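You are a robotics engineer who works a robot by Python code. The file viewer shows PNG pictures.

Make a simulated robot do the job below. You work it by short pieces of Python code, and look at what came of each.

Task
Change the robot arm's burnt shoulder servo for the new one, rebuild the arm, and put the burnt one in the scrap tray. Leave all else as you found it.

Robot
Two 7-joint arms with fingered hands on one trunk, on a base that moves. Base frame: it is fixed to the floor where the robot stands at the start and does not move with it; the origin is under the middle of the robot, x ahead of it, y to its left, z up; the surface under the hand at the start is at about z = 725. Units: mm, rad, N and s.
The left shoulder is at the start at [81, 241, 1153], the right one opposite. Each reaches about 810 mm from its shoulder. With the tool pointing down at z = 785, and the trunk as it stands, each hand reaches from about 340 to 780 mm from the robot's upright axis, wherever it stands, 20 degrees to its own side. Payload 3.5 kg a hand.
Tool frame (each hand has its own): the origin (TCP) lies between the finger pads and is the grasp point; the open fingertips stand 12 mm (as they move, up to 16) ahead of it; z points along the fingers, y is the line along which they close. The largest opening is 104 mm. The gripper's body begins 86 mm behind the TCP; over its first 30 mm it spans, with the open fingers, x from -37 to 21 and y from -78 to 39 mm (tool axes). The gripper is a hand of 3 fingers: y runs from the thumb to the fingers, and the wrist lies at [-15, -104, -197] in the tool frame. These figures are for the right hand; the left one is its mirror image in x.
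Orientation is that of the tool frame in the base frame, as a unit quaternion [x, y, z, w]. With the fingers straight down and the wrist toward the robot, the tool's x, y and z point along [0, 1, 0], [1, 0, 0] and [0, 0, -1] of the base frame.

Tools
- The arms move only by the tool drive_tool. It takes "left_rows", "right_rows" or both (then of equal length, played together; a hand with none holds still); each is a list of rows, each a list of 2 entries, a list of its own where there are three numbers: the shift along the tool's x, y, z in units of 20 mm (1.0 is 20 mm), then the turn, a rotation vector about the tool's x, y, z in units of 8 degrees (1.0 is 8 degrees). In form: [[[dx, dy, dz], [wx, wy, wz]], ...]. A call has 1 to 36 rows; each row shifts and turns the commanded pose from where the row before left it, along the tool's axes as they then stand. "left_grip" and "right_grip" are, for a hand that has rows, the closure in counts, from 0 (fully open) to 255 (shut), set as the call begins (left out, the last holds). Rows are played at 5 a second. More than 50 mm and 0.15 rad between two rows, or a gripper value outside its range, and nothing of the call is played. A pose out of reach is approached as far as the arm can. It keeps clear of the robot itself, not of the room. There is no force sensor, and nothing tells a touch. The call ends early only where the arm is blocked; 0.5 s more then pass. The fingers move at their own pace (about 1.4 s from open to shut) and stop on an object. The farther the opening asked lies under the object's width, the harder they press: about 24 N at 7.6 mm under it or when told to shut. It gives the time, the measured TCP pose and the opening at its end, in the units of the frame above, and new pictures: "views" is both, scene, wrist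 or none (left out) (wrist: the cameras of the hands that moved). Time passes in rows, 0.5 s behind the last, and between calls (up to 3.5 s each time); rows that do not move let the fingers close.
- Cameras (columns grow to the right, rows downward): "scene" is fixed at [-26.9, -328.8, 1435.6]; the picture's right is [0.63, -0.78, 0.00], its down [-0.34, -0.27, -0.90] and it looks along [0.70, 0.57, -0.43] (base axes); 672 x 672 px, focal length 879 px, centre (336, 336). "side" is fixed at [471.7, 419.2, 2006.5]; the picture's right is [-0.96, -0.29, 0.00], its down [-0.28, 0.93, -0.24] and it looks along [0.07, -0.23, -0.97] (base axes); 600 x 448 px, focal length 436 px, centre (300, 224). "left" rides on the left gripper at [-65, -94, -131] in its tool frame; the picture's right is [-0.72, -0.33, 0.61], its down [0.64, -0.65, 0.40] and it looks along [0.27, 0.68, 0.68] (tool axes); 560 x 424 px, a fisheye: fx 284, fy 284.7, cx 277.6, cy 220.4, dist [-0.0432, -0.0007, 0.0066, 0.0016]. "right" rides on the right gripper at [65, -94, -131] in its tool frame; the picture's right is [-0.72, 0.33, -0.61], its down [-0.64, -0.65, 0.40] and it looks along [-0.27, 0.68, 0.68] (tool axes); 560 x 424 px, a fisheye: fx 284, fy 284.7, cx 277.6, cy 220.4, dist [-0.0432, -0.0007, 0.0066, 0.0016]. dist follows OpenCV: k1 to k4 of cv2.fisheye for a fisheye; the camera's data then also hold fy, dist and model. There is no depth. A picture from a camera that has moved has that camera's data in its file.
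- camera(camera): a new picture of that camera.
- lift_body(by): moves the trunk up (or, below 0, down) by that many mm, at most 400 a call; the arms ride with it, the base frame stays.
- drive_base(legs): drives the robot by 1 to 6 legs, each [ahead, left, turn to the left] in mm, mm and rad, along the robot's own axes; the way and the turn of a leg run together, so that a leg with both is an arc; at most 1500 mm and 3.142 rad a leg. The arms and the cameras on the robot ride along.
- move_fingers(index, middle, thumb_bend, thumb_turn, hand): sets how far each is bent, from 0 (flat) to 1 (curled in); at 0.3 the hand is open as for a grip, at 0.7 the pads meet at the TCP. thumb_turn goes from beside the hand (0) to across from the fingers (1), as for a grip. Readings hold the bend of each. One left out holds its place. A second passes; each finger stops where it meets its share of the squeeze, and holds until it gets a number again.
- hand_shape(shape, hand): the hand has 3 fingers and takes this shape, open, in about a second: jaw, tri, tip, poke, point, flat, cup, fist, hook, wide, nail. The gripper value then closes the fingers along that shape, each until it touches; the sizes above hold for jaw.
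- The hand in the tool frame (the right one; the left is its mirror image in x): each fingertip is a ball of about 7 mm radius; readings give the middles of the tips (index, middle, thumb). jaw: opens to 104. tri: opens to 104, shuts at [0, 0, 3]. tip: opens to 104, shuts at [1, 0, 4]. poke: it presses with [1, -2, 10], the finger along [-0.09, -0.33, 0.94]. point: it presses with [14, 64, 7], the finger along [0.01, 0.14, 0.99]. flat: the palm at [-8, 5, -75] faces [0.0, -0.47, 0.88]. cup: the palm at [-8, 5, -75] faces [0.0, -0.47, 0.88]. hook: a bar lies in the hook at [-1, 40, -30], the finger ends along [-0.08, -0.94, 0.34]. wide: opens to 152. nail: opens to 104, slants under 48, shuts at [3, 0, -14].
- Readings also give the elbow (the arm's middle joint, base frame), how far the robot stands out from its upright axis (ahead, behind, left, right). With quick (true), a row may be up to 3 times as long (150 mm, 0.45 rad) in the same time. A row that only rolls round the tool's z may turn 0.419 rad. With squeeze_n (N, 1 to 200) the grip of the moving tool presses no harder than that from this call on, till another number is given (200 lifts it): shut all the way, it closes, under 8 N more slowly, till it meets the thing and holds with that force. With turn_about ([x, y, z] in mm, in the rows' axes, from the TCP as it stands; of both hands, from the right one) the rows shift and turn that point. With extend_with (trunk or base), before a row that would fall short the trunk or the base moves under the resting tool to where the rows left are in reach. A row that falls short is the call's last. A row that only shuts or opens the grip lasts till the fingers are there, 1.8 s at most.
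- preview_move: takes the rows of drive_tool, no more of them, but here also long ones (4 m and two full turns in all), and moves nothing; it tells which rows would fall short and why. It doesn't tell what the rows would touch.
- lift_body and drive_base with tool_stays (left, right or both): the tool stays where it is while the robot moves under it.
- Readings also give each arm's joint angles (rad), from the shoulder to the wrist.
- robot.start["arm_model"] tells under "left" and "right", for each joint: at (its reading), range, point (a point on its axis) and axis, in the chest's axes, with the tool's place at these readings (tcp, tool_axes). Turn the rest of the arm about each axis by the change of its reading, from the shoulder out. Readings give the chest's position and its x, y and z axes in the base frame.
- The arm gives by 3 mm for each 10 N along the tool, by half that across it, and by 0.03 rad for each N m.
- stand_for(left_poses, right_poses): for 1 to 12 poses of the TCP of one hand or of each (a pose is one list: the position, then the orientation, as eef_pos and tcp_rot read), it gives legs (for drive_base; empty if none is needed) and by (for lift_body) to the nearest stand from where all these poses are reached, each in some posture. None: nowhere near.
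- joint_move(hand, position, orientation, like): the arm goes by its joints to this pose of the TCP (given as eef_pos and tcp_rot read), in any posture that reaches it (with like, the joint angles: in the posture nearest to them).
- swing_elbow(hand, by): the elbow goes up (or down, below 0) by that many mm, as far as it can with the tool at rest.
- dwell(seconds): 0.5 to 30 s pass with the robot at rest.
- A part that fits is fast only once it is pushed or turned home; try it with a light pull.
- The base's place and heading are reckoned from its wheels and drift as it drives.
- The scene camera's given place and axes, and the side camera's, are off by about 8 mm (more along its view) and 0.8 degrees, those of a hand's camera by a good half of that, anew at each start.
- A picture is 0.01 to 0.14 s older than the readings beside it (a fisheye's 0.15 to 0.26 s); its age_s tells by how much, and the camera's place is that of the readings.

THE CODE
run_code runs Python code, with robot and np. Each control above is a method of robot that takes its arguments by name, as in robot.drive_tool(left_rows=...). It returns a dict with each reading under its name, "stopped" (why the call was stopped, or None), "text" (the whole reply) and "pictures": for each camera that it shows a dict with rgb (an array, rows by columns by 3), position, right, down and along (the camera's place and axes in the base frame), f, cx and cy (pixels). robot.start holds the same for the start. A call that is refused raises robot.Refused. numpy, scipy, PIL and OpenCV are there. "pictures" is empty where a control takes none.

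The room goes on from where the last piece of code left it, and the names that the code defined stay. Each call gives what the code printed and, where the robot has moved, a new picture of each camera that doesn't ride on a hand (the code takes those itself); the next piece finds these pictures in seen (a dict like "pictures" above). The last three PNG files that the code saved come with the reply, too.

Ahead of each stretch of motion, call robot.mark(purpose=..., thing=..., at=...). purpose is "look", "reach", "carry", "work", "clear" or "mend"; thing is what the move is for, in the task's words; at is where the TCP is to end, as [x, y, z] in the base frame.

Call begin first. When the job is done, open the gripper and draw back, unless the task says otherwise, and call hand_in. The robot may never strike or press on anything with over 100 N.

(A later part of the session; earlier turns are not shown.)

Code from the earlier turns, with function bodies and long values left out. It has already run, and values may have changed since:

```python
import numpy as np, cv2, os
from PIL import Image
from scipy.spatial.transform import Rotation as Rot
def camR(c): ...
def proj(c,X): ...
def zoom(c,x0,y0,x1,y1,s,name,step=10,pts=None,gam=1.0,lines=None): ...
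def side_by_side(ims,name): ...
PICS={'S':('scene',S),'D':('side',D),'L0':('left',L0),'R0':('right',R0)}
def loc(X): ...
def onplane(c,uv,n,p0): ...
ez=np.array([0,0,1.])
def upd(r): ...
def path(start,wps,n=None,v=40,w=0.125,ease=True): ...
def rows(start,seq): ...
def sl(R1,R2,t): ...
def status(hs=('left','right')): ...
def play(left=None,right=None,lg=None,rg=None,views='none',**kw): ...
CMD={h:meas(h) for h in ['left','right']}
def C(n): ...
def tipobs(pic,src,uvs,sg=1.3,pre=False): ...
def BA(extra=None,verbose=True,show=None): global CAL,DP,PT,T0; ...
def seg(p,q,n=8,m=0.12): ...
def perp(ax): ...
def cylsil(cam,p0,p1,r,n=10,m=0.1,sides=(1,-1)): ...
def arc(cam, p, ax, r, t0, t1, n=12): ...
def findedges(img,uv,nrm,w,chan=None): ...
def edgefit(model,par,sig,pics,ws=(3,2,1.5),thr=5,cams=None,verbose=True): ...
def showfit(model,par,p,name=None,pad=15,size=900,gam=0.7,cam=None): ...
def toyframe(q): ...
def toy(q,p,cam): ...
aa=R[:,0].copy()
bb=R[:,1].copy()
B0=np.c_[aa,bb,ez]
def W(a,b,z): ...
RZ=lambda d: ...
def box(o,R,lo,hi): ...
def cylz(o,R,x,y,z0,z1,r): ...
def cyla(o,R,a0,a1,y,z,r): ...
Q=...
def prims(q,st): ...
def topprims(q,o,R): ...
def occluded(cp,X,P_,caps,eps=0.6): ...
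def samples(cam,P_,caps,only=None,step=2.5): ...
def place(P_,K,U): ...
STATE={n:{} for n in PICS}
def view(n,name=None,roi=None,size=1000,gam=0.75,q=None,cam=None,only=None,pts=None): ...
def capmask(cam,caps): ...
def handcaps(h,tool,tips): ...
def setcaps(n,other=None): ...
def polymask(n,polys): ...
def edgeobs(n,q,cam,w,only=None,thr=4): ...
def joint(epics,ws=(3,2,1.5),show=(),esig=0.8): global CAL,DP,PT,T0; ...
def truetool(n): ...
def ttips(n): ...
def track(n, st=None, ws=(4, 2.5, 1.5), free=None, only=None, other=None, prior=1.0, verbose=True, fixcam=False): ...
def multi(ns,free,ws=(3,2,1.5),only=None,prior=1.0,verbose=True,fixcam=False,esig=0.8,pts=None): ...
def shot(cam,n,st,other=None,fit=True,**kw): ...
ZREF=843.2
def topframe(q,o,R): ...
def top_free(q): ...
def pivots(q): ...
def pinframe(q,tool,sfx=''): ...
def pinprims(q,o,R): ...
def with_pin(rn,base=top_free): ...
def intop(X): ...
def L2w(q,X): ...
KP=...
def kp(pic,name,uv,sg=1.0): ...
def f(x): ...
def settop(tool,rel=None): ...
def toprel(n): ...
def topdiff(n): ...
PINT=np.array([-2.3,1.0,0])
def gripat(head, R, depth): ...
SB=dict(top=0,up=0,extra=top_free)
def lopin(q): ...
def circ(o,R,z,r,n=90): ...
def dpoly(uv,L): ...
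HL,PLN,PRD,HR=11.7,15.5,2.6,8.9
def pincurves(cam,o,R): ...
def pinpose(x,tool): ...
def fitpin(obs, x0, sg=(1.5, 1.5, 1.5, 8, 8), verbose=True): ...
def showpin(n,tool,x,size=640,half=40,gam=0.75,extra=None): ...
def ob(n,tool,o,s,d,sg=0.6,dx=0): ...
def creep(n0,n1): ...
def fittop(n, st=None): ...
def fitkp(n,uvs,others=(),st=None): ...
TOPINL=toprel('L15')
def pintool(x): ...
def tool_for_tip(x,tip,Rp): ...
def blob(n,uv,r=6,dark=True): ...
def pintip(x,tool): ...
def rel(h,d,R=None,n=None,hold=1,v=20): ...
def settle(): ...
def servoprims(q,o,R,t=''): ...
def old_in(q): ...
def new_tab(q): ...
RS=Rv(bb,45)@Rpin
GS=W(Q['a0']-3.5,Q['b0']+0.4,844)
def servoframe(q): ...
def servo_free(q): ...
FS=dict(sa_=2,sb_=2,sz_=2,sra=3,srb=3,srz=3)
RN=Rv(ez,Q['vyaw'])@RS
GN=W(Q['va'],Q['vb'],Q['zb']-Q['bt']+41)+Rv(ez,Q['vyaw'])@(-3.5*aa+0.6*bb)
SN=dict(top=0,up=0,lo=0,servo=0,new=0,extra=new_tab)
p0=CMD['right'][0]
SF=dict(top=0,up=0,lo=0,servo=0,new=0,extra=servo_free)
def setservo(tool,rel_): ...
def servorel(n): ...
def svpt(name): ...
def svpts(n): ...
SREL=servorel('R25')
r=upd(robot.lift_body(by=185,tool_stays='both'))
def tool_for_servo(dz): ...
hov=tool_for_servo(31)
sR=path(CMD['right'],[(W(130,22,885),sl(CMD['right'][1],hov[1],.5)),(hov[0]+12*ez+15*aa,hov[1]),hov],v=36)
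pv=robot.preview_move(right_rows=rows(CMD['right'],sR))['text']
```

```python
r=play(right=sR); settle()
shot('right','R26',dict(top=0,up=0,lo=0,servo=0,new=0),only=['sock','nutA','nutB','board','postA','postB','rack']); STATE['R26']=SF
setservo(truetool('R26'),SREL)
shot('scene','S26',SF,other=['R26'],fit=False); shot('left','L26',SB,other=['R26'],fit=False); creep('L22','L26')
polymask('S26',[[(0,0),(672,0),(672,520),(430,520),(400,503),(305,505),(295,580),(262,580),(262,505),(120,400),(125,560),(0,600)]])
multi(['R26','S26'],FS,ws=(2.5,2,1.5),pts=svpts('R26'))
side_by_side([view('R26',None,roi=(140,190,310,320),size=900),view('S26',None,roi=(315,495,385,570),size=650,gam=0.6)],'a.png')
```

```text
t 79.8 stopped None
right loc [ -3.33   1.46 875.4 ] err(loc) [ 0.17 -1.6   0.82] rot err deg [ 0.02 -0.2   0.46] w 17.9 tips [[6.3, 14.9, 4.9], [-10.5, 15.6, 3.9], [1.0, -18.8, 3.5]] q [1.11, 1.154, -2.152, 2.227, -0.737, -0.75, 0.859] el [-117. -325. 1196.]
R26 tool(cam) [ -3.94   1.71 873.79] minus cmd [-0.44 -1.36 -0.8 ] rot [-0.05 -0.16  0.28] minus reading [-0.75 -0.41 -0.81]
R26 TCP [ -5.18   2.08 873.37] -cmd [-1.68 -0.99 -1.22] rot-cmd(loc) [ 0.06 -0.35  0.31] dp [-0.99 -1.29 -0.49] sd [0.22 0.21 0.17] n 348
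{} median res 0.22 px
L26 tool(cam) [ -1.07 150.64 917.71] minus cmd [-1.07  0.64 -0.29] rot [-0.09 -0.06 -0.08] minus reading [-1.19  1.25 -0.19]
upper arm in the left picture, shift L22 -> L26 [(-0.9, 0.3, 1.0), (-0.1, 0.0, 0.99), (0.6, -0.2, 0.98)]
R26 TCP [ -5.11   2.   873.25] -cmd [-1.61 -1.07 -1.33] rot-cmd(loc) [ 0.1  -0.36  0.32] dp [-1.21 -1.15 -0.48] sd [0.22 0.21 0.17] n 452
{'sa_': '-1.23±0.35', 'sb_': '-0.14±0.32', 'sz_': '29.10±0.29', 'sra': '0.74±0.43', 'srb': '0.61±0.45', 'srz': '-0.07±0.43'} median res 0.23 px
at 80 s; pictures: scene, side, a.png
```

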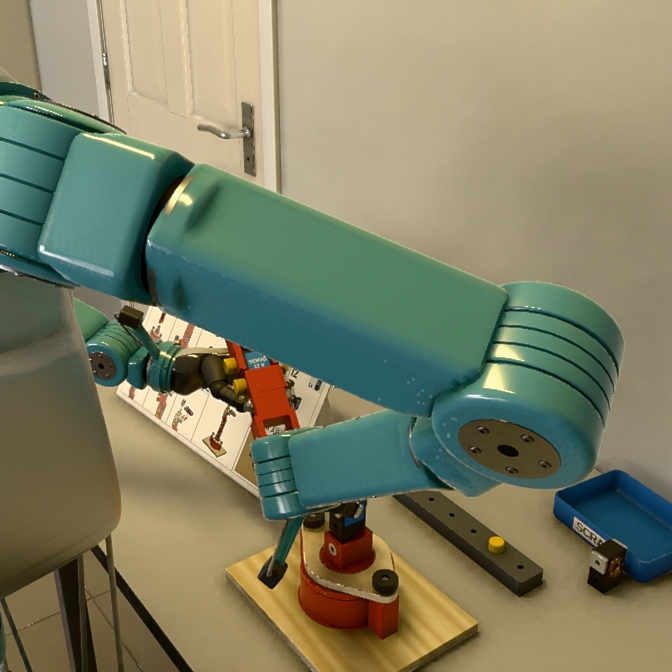

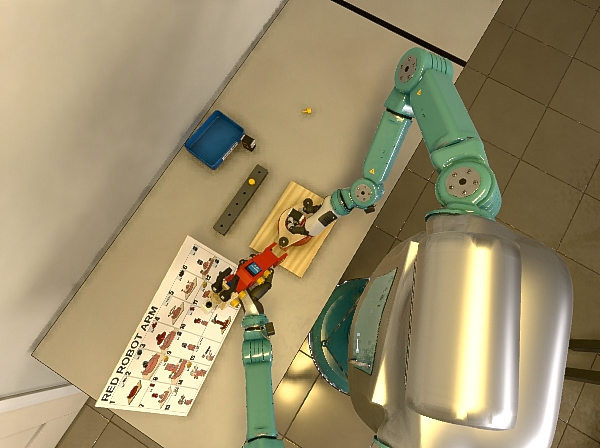

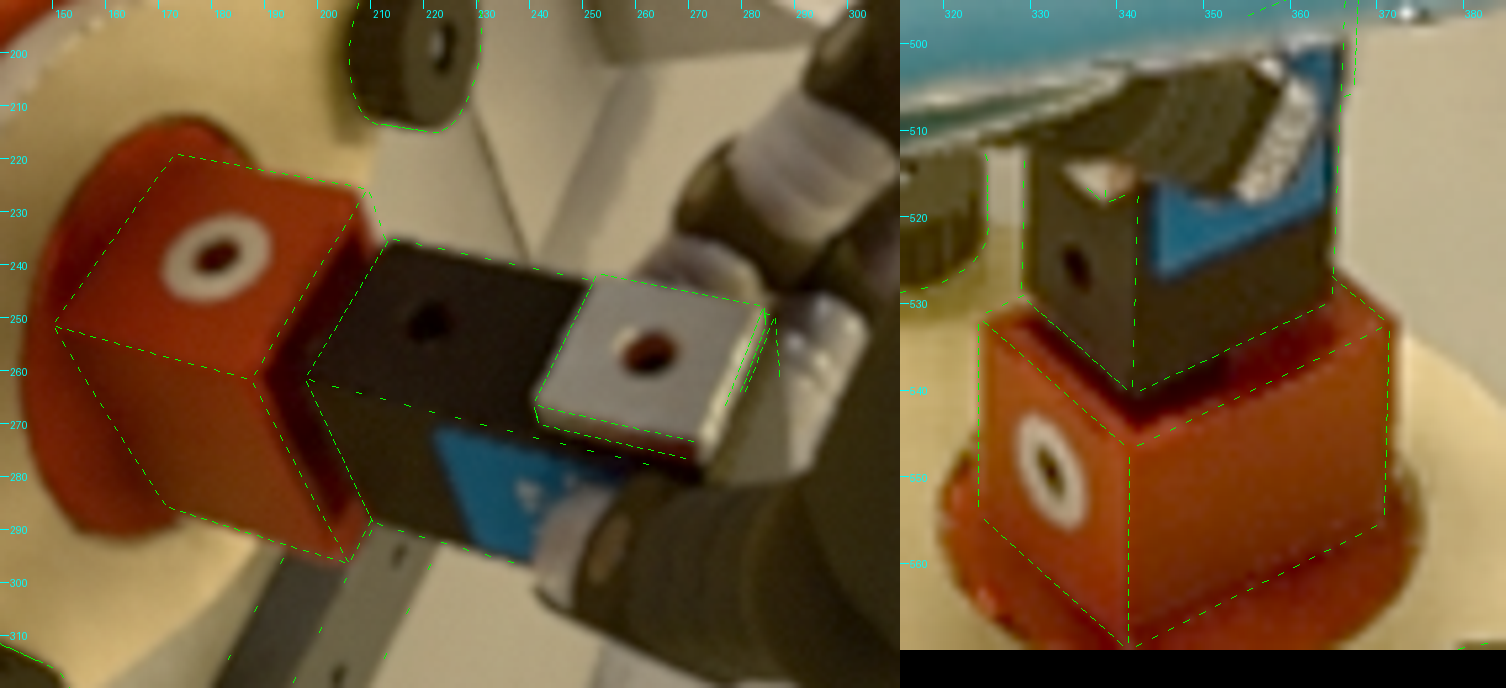

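```python
import inspect
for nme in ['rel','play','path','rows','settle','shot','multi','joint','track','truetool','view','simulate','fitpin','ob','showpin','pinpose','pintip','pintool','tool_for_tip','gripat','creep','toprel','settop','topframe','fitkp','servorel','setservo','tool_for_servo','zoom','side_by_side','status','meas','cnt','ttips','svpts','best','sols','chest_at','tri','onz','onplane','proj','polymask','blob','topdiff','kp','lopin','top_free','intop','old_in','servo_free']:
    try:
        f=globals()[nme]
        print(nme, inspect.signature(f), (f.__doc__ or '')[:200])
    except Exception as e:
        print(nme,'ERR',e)
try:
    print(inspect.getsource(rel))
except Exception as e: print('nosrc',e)
print(list(PICS.keys()))
print({k:round(float(v),2) for k,v in Q.items()})
print(status())
```

```text
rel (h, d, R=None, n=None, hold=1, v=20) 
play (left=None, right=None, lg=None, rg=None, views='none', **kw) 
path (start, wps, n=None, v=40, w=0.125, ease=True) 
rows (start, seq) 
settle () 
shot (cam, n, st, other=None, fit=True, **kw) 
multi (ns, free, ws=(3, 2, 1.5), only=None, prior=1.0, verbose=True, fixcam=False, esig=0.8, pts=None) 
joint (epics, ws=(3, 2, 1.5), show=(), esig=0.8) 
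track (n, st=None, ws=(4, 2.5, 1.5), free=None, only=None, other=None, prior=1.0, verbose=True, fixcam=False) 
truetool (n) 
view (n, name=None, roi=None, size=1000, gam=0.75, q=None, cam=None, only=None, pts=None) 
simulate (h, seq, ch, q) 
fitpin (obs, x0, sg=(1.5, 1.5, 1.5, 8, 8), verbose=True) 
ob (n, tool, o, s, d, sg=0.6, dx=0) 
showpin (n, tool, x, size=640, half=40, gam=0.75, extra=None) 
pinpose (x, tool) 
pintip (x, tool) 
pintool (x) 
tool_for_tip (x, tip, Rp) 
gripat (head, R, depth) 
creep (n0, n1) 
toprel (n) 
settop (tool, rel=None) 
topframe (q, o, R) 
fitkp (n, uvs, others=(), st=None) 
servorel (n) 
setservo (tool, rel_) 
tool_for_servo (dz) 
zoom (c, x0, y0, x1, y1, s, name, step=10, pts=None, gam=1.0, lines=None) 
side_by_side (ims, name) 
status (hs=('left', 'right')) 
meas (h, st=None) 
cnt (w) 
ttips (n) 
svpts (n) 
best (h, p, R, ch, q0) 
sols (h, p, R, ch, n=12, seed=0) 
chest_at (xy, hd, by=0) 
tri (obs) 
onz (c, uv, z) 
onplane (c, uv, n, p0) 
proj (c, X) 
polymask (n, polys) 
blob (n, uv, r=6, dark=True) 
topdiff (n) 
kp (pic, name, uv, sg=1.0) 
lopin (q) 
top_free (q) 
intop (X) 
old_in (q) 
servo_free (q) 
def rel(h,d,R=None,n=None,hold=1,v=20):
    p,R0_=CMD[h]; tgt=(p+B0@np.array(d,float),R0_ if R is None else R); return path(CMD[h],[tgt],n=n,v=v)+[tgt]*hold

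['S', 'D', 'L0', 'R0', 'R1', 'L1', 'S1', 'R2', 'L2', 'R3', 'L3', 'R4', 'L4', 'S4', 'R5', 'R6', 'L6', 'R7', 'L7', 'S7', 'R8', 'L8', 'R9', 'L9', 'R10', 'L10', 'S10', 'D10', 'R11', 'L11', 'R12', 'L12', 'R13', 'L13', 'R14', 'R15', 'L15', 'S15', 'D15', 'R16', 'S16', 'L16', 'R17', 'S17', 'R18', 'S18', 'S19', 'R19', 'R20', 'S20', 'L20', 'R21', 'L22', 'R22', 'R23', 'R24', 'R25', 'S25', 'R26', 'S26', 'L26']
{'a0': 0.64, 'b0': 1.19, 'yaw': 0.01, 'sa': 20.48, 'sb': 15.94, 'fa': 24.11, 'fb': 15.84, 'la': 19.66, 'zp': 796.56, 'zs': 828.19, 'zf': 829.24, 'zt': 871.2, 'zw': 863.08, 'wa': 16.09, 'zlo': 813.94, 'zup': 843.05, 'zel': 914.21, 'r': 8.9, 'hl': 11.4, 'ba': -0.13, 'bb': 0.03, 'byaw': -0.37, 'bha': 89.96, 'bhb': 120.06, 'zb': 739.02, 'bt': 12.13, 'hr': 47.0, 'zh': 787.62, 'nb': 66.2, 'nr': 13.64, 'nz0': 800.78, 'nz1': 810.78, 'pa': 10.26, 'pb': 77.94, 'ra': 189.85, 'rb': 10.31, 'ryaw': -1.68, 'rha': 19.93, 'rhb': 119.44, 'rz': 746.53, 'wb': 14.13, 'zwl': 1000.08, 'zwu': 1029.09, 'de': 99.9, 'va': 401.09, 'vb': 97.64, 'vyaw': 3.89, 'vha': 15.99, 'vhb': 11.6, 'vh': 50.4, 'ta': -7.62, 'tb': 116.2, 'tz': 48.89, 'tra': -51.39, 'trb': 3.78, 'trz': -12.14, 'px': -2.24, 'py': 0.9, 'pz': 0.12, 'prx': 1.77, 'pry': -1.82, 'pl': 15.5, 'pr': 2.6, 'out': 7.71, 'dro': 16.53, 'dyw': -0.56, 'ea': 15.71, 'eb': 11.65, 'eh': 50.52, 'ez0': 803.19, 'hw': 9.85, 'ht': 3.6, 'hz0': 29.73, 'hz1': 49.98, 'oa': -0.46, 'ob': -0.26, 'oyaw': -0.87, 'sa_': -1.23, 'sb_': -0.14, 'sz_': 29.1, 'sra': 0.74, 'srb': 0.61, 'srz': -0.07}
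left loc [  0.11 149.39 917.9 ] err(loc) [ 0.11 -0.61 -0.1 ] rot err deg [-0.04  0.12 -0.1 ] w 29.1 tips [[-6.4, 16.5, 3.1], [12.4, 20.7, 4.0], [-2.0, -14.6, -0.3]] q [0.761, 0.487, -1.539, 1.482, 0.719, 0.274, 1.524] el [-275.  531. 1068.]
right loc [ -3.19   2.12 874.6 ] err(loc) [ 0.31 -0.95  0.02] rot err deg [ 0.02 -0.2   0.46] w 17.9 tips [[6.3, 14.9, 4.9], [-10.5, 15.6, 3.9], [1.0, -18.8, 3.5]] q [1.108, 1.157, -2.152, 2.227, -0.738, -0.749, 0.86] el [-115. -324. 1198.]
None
at 80 s; pictures: none, as the robot has not moved
```

```python
print(PINT,HL,PLN,ZREF,SREL,TOPINL,KP)
Image.fromarray(PICS['R26'][1]['rgb']).resize((1120,848),Image.BICUBIC).save('a.png')
Image.fromarray(PICS['S26'][1]['rgb']).resize((1008,1008),Image.BICUBIC).save('b.png')
Image.fromarray(PICS['L26'][1]['rgb']).resize((1120,848),Image.BICUBIC).save('c.png')
```

```text
[-2.3  1.   0. ] 11.7 15.5 843.2 (array([25.26, -3.21, 31.68]), array([[-0.71,  0.05, -0.7 ],
       [ 0.03,  1.  ,  0.04],
       [ 0.7 ,  0.  , -0.71]])) (array([ 429.03, -130.42,  762.6 ]), array([[-0.07,  0.87, -0.49],
       [ 0.98,  0.16,  0.15],
       [ 0.2 , -0.47, -0.86]])) {'ring': (np.float64(-24.00999728379225), 0, np.float64(843.1761757156617)), 'elo': (np.float64(-31.714606239791557), 0, np.float64(914.0632593849422)), 'eup': (np.float64(-35.38949116659093), 0, np.float64(942.8512132644623)), 'wlo': (np.float64(-31.714606239791557), np.float64(14.03586574124586), np.float64(999.829752041416)), 'wup': (np.float64(-35.38949116659093), np.float64(14.03586574124586), np.float64(1028.7939539707559)), 'pn': array([ -13.88,  -31.05, 1070.51]), 'pf': array([  12.39,  -30.89, 1070.55])}
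at 80 s; pictures: a.png, b.png, c.png
```

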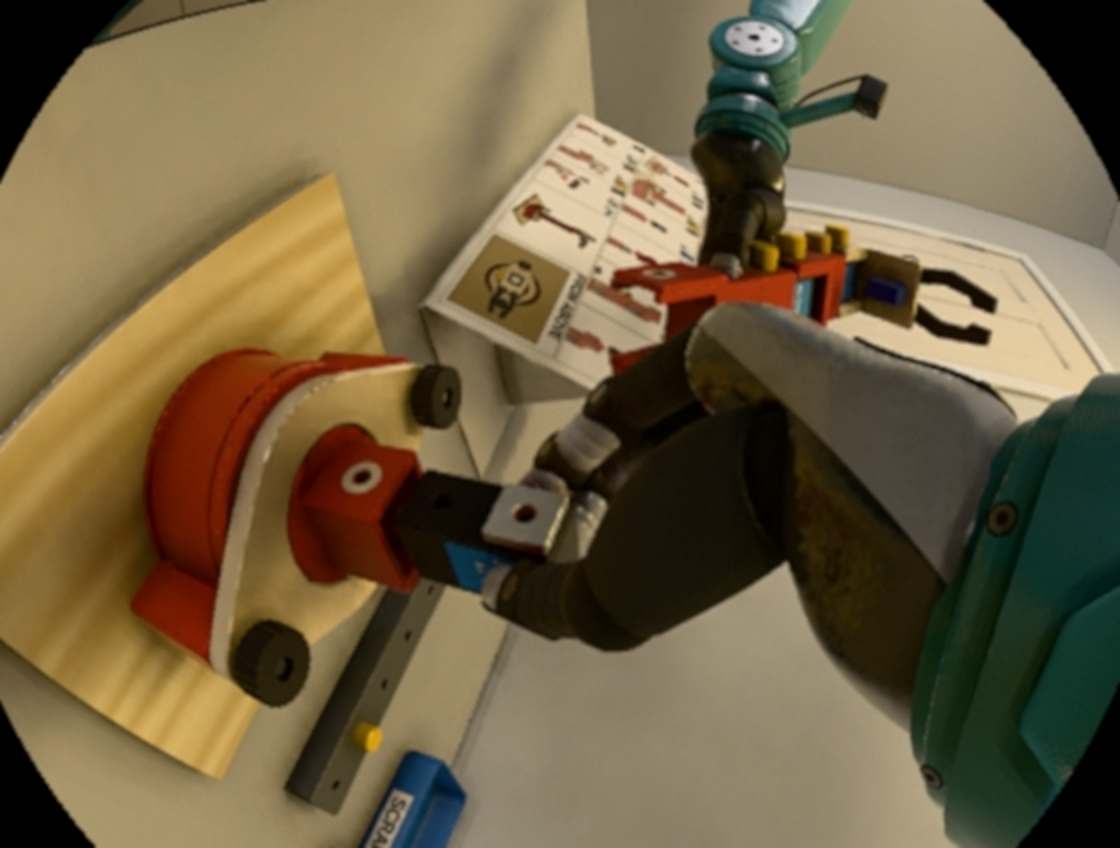

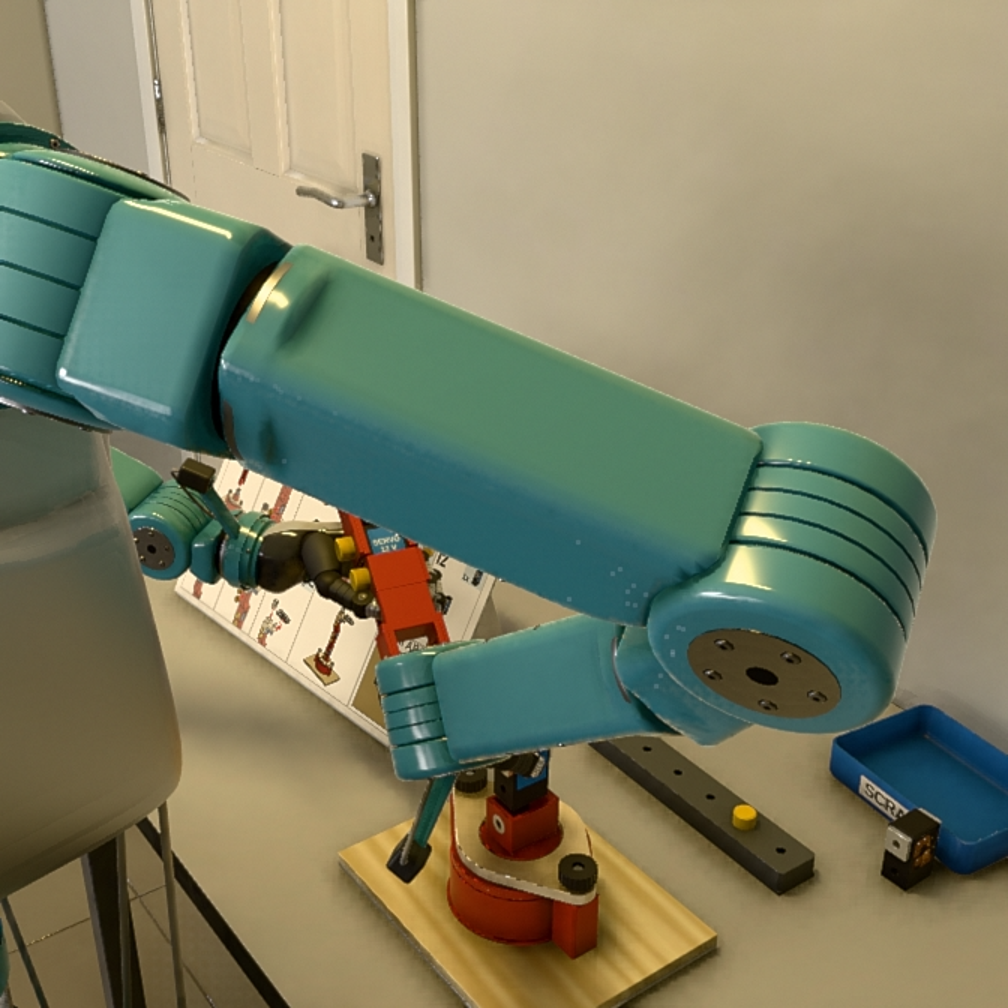

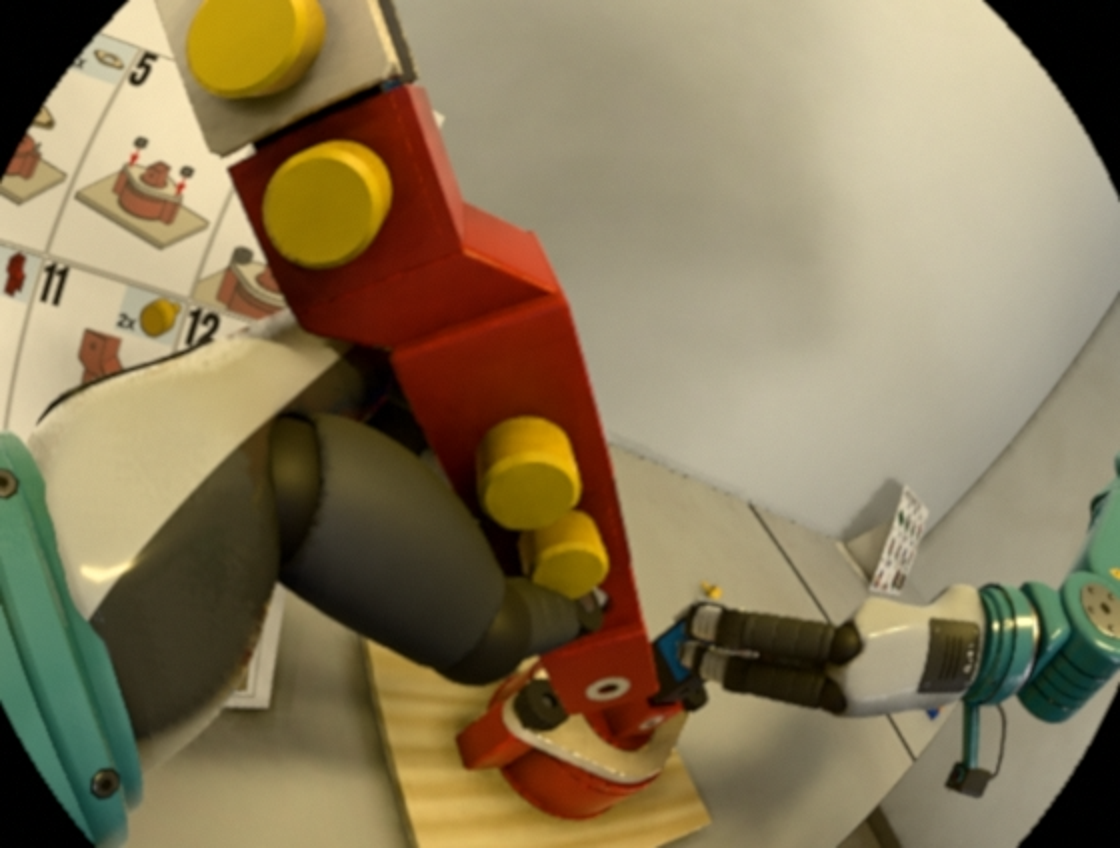

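```python
def corr(h,cur,des):
    # command that takes a held thing from pose cur to pose des
    D=des[1]@cur[1].T; p,R=CMD[h]; return des[0]+D@(p-cur[0]),D@R
cur=servoframe(Q); Rs=B0@RZ(Q['yaw'])
w1=corr('right',cur,(W(Q['a0'],Q['b0'],Q['ez0']+27),Rs)); w2=(w1[0]-ez*14,w1[1])
print(loc(w1[0]),loc(w2[0]))
robot.mark(purpose='carry',thing='new servo',at=list(map(float,w2[0]-ez*13)))
seq=[w1]+path(w1,[w2],n=4)+[w2]
play(right=seq); settle()
Q.update(sa_=0,sb_=0,sz_=13,sra=0,srb=0,srz=0)
shot('right','R27',SF,free=FS); shot('scene','S27',SF,other=['R27'],fit=False)
multi(['R27','S27'],FS,pts=svpts('R27'))
side_by_side([view('R27',roi=(130,190,330,360),size=700),view('S27',roi=(300,490,400,590),size=600)],'a.png')
```

```text
[ -2.73   3.74 872.42] [ -2.73   3.74 858.42]
t 81.9 stopped None
right loc [ -2.64   2.78 858.3 ] err(loc) [ 0.09 -0.97 -0.12] rot err deg [ 0.38 -0.33  0.21] w 18.5 tips [[5.6, 14.5, 4.2], [-10.5, 15.6, 3.9], [0.6, -17.7, 2.7]] q [1.063, 1.117, -2.14, 2.169, -0.78, -0.763, 0.892] el [-116. -316. 1183.]
R27 tool(cam) [ -3.76   3.67 857.94] minus cmd [-1.03 -0.07 -0.48] rot [ 0.36 -0.1   0.33] minus reading [-1.02  0.92 -0.26]
Traceback (most recent call last):
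  File "code29", line 40, in shot
    if fit: track(n,**kw)
            ~~~~~^^^^^^^^
  File "code29", line 6, in track
    return multi([n],free or {},ws=ws,only=only,prior=prior,verbose=verbose,fixcam=fixcam)
  File "code29", line 15, in multi
    dp,q=un(x); E={n:edgeobs(n,q,camx(n,CAL,T0,dp[n]),w,only=only) for n in ns}
                                 ~~~~^^^^^^^^^^^^^^^^
  File "code18", line 11, in camx
    o=corr(c,d)
TypeError: corr() missing 1 required positional argument: 'des'
at 82 s; pictures: scene, side
```

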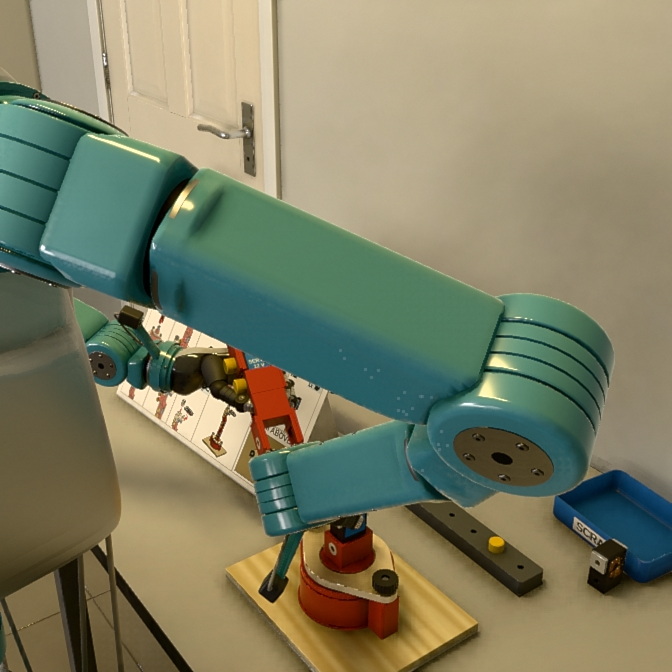

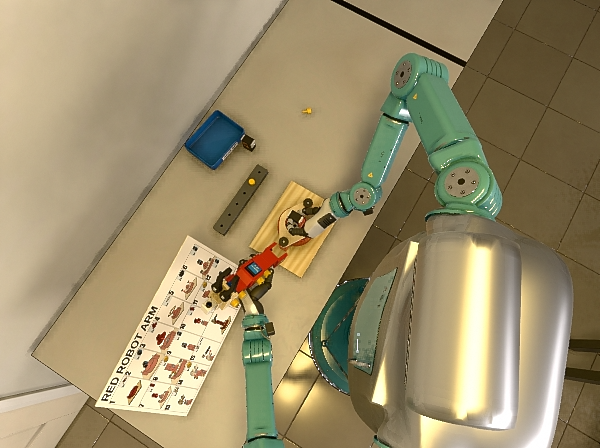

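```python
import linecache
carryto=corr
def corr(c,d):
    R=camR(c); R2=R@Rot.from_rotvec(d[3:]).as_matrix(); o=dict(c)
    o['position']=np.array(c['position'])+R@d[:3]; o['right'],o['down'],o['along']=R2.T; return o
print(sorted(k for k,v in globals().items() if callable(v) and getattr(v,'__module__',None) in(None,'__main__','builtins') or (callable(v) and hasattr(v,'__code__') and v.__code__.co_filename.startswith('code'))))
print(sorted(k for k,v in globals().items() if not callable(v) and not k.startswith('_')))
shot('right','R27',SF,free=FS); shot('scene','S27',SF,other=['R27'],fit=False)
multi(['R27','S27'],FS,pts=svpts('R27')[:1])
side_by_side([view('R27',roi=(130,190,330,360),size=700),view('S27',roi=(300,490,400,590),size=600)],'a.png')
```

```text
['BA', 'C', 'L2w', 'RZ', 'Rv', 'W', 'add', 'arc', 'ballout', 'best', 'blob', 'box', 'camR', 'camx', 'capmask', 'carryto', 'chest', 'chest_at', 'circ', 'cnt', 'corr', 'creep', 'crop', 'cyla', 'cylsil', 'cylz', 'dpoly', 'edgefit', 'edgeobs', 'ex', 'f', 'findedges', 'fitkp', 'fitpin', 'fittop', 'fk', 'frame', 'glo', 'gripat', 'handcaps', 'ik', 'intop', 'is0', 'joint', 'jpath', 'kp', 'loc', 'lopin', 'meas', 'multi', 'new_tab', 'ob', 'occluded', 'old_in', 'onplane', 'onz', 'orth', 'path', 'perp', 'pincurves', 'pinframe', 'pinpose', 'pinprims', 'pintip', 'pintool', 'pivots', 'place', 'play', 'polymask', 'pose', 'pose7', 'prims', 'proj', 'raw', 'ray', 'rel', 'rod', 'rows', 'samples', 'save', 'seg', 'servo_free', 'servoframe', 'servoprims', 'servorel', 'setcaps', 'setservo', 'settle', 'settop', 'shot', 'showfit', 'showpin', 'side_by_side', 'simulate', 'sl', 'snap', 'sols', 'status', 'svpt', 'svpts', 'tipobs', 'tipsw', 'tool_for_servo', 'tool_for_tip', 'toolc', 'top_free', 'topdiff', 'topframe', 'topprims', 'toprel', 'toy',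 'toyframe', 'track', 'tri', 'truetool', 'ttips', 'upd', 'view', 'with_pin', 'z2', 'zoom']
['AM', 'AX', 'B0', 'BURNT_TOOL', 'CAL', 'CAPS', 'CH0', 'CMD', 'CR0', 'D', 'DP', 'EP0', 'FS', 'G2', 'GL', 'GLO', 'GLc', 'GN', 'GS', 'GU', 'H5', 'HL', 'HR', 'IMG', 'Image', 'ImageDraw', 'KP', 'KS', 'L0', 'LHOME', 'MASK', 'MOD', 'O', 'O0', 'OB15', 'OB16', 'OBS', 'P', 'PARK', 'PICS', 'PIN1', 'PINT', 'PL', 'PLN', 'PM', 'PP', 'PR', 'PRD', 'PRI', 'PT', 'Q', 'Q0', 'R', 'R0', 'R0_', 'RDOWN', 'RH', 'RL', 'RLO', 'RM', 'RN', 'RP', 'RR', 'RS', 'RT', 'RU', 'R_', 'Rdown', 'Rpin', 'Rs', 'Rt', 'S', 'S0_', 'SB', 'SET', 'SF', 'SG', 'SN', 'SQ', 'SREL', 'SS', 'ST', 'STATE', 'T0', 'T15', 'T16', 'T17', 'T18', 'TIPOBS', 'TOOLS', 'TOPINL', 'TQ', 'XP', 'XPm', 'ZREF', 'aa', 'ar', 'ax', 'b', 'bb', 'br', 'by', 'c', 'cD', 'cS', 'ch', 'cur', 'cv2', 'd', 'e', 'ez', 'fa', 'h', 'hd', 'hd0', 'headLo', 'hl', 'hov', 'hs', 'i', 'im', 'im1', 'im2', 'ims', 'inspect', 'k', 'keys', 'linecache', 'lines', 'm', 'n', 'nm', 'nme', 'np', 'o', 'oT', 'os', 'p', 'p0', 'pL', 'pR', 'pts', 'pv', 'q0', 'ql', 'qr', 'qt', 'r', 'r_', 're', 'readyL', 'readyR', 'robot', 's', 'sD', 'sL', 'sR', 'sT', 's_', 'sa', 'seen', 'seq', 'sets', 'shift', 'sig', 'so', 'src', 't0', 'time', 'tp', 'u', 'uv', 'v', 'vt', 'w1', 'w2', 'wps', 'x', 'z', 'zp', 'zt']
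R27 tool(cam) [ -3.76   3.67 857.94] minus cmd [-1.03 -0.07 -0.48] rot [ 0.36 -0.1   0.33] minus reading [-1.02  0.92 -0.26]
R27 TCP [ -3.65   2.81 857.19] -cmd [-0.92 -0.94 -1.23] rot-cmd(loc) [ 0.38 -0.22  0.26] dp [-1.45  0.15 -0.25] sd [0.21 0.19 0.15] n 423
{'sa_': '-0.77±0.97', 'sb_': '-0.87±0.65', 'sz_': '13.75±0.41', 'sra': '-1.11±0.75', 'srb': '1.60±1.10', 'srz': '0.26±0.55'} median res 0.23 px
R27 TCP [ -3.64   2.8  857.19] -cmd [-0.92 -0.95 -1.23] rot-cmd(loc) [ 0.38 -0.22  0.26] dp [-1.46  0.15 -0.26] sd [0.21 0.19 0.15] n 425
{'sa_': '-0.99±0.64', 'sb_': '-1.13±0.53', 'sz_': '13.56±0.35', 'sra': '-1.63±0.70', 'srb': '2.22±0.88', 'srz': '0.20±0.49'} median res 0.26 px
at 82 s; pictures: a.png
```

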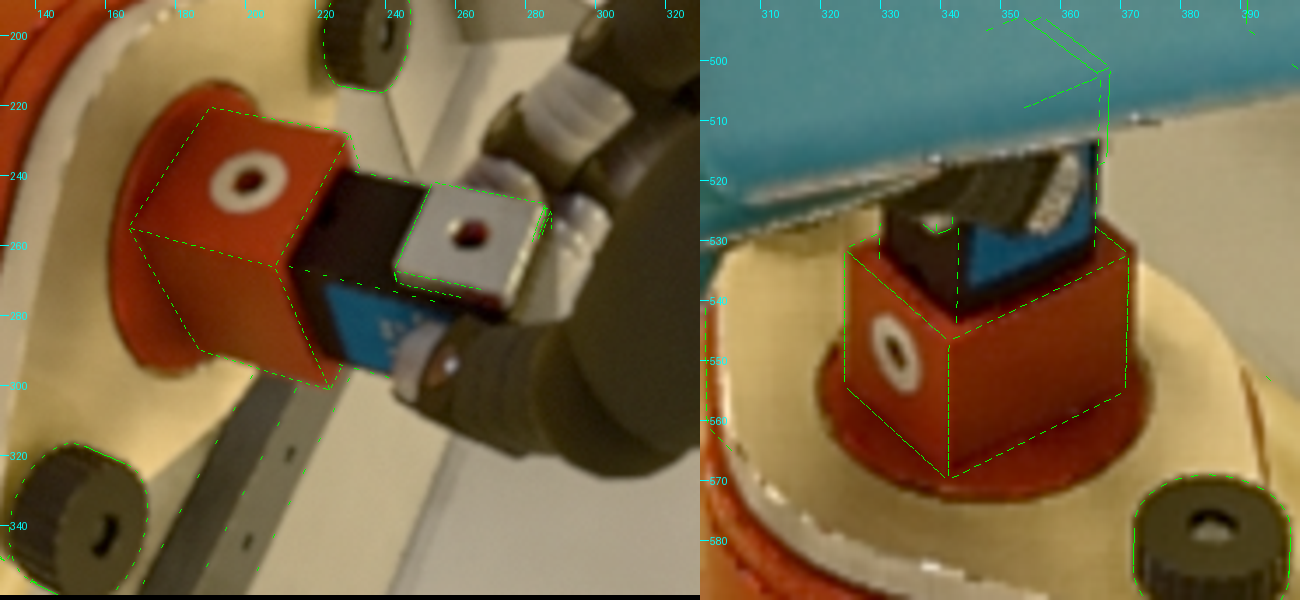

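```python
play(right=rel('right',(0.2,0.5,-14.8),n=4,hold=1)); settle()
Q.update(sa_=0,sb_=0,sz_=0,sra=0,srb=0,srz=0)
shot('right','R28',SF,free=FS); shot('scene','S28',SF,other=['R28'],fit=False)
multi(['R28'],FS,pts=svpts('R28')[:1])
side_by_side([view('R28',roi=(150,190,310,330),size=700),view('S28',roi=(300,490,400,590),size=600)],'a.png')
```

```text
t 83.5 stopped None
right loc [ -2.52   3.12 844.7 ] err(loc) [ 0.01 -1.13  1.08] rot err deg [ 0.24 -0.21  0.26] w 18.4 tips [[5.7, 14.5, 4.4], [-10.5, 15.6, 3.9], [0.0, -19.8, 3.1]] q [1.052, 1.075, -2.164, 2.115, -0.82, -0.78, 0.944] el [-110. -309. 1181.]
R28 tool(cam) [ -3.65   4.15 844.22] minus cmd [-1.12 -0.1   0.6 ] rot [ 0.17 -0.12  0.32] minus reading [-1.11  0.93 -0.48]
R28 TCP [ -3.56   3.93 843.64] -cmd [-1.03 -0.31  0.02] rot-cmd(loc) [ 0.3  -0.24  0.25] dp [-1.15 -0.21  0.11] sd [0.2  0.19 0.15] n 395
{'sa_': '-0.34±1.19', 'sb_': '1.26±1.13', 'sz_': '-1.61±0.56', 'sra': '-1.75±0.86', 'srb': '4.37±1.42', 'srz': '0.50±1.00'} median res 0.25 px
R28 TCP [ -3.55   3.93 843.62] -cmd [-1.02 -0.31  0.  ] rot-cmd(loc) [ 0.3  -0.24  0.25] dp [-1.17 -0.2   0.12] sd [0.2  0.19 0.14] n 392
{'sa_': '-1.83±1.27', 'sb_': '3.34±1.18', 'sz_': '-3.43±0.49', 'sra': '-1.20±0.84', 'srb': '9.06±1.42', 'srz': '1.46±1.18'} median res 0.26 px
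at 84 s; pictures: scene, side, a.png
```

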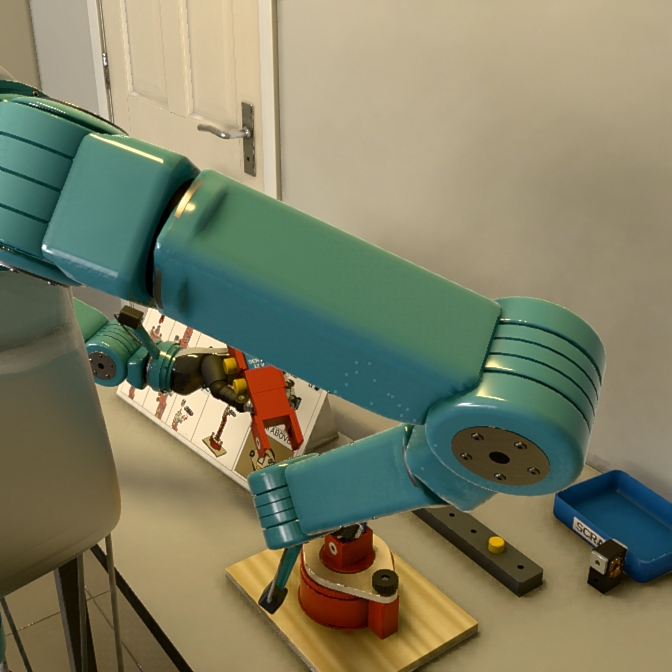

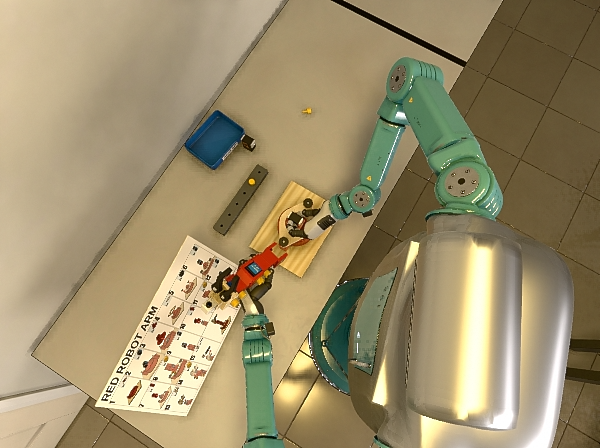

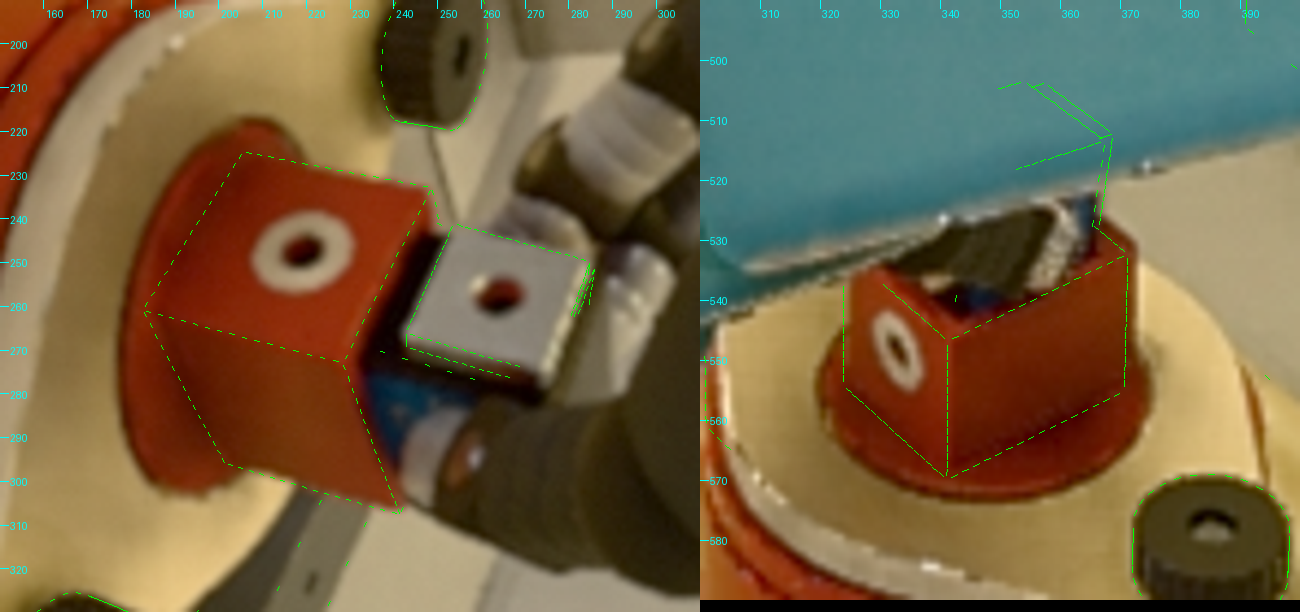

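```python
Q.update(sa_=0,sb_=0,sz_=0,sra=0,srb=0,srz=0)
uvh=blob('R28',(263.5,257.5),8); print(uvh, proj(C('R28'),svpt('hu')(Q)))
print('horn hole on the horn face',loc(onplane(C('R28'),uvh,aa,W(Q['a0']-Q['ea']-Q['ht'],0,0))))
uvl=blob('R28',(218.5,247.5),6); print('socket hole',uvl,loc(onplane(C('R28'),uvl,aa,W(Q['a0']-Q['sa'],0,0))))
for n in ['R20','R21','R22']:
    print(n,loc(truetool(n)[0]),STATE[n])
st=dict(SF); 
STATE['R21']
side_by_side([view('R28',roi=(170,200,310,330),size=650),view('R20',size=650,only=['svo','hno','sv','hn','sock'])] if False else [view('R28',roi=(170,200,310,330),size=650),zoom(PICS['R20'][1],130,170,330,360,3.2,None,gam=0.75)],'a.png')
side_by_side([zoom(PICS['R21'][1],130,170,330,360,3.2,None,gam=0.75),zoom(PICS['R19'][1],130,170,330,360,3.2,None,gam=0.75)],'b.png')
```

```text
[264.35 258.32] [[262.7  258.11]]
horn hole on the horn face [-18.67   1.27 844.04]
socket hole [219.37 247.69] [-19.84   1.15 814.91]
R20 [ -3.79   2.56 842.17] {'top': 0, 'up': 0, 'lo': 0, 'servo': 0, 'new': 0, 'extra': <function <lambda> at 0x7f0fb217eca0>}
R21 [ -2.64   1.15 881.03] {'top': 0, 'up': 0, 'lo': 0, 'servo': 0, 'new': 0, 'extra': <function <lambda> at 0x7f0fb217ff60>}
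R22 [ 261.04 -149.61  774.39] {'top': 0, 'up': 0, 'lo': 0, 'servo': 0, 'new': 0, 'extra': <function new_tab at 0x7f0fb217eb60>}
at 84 s; pictures: a.png, b.png
```

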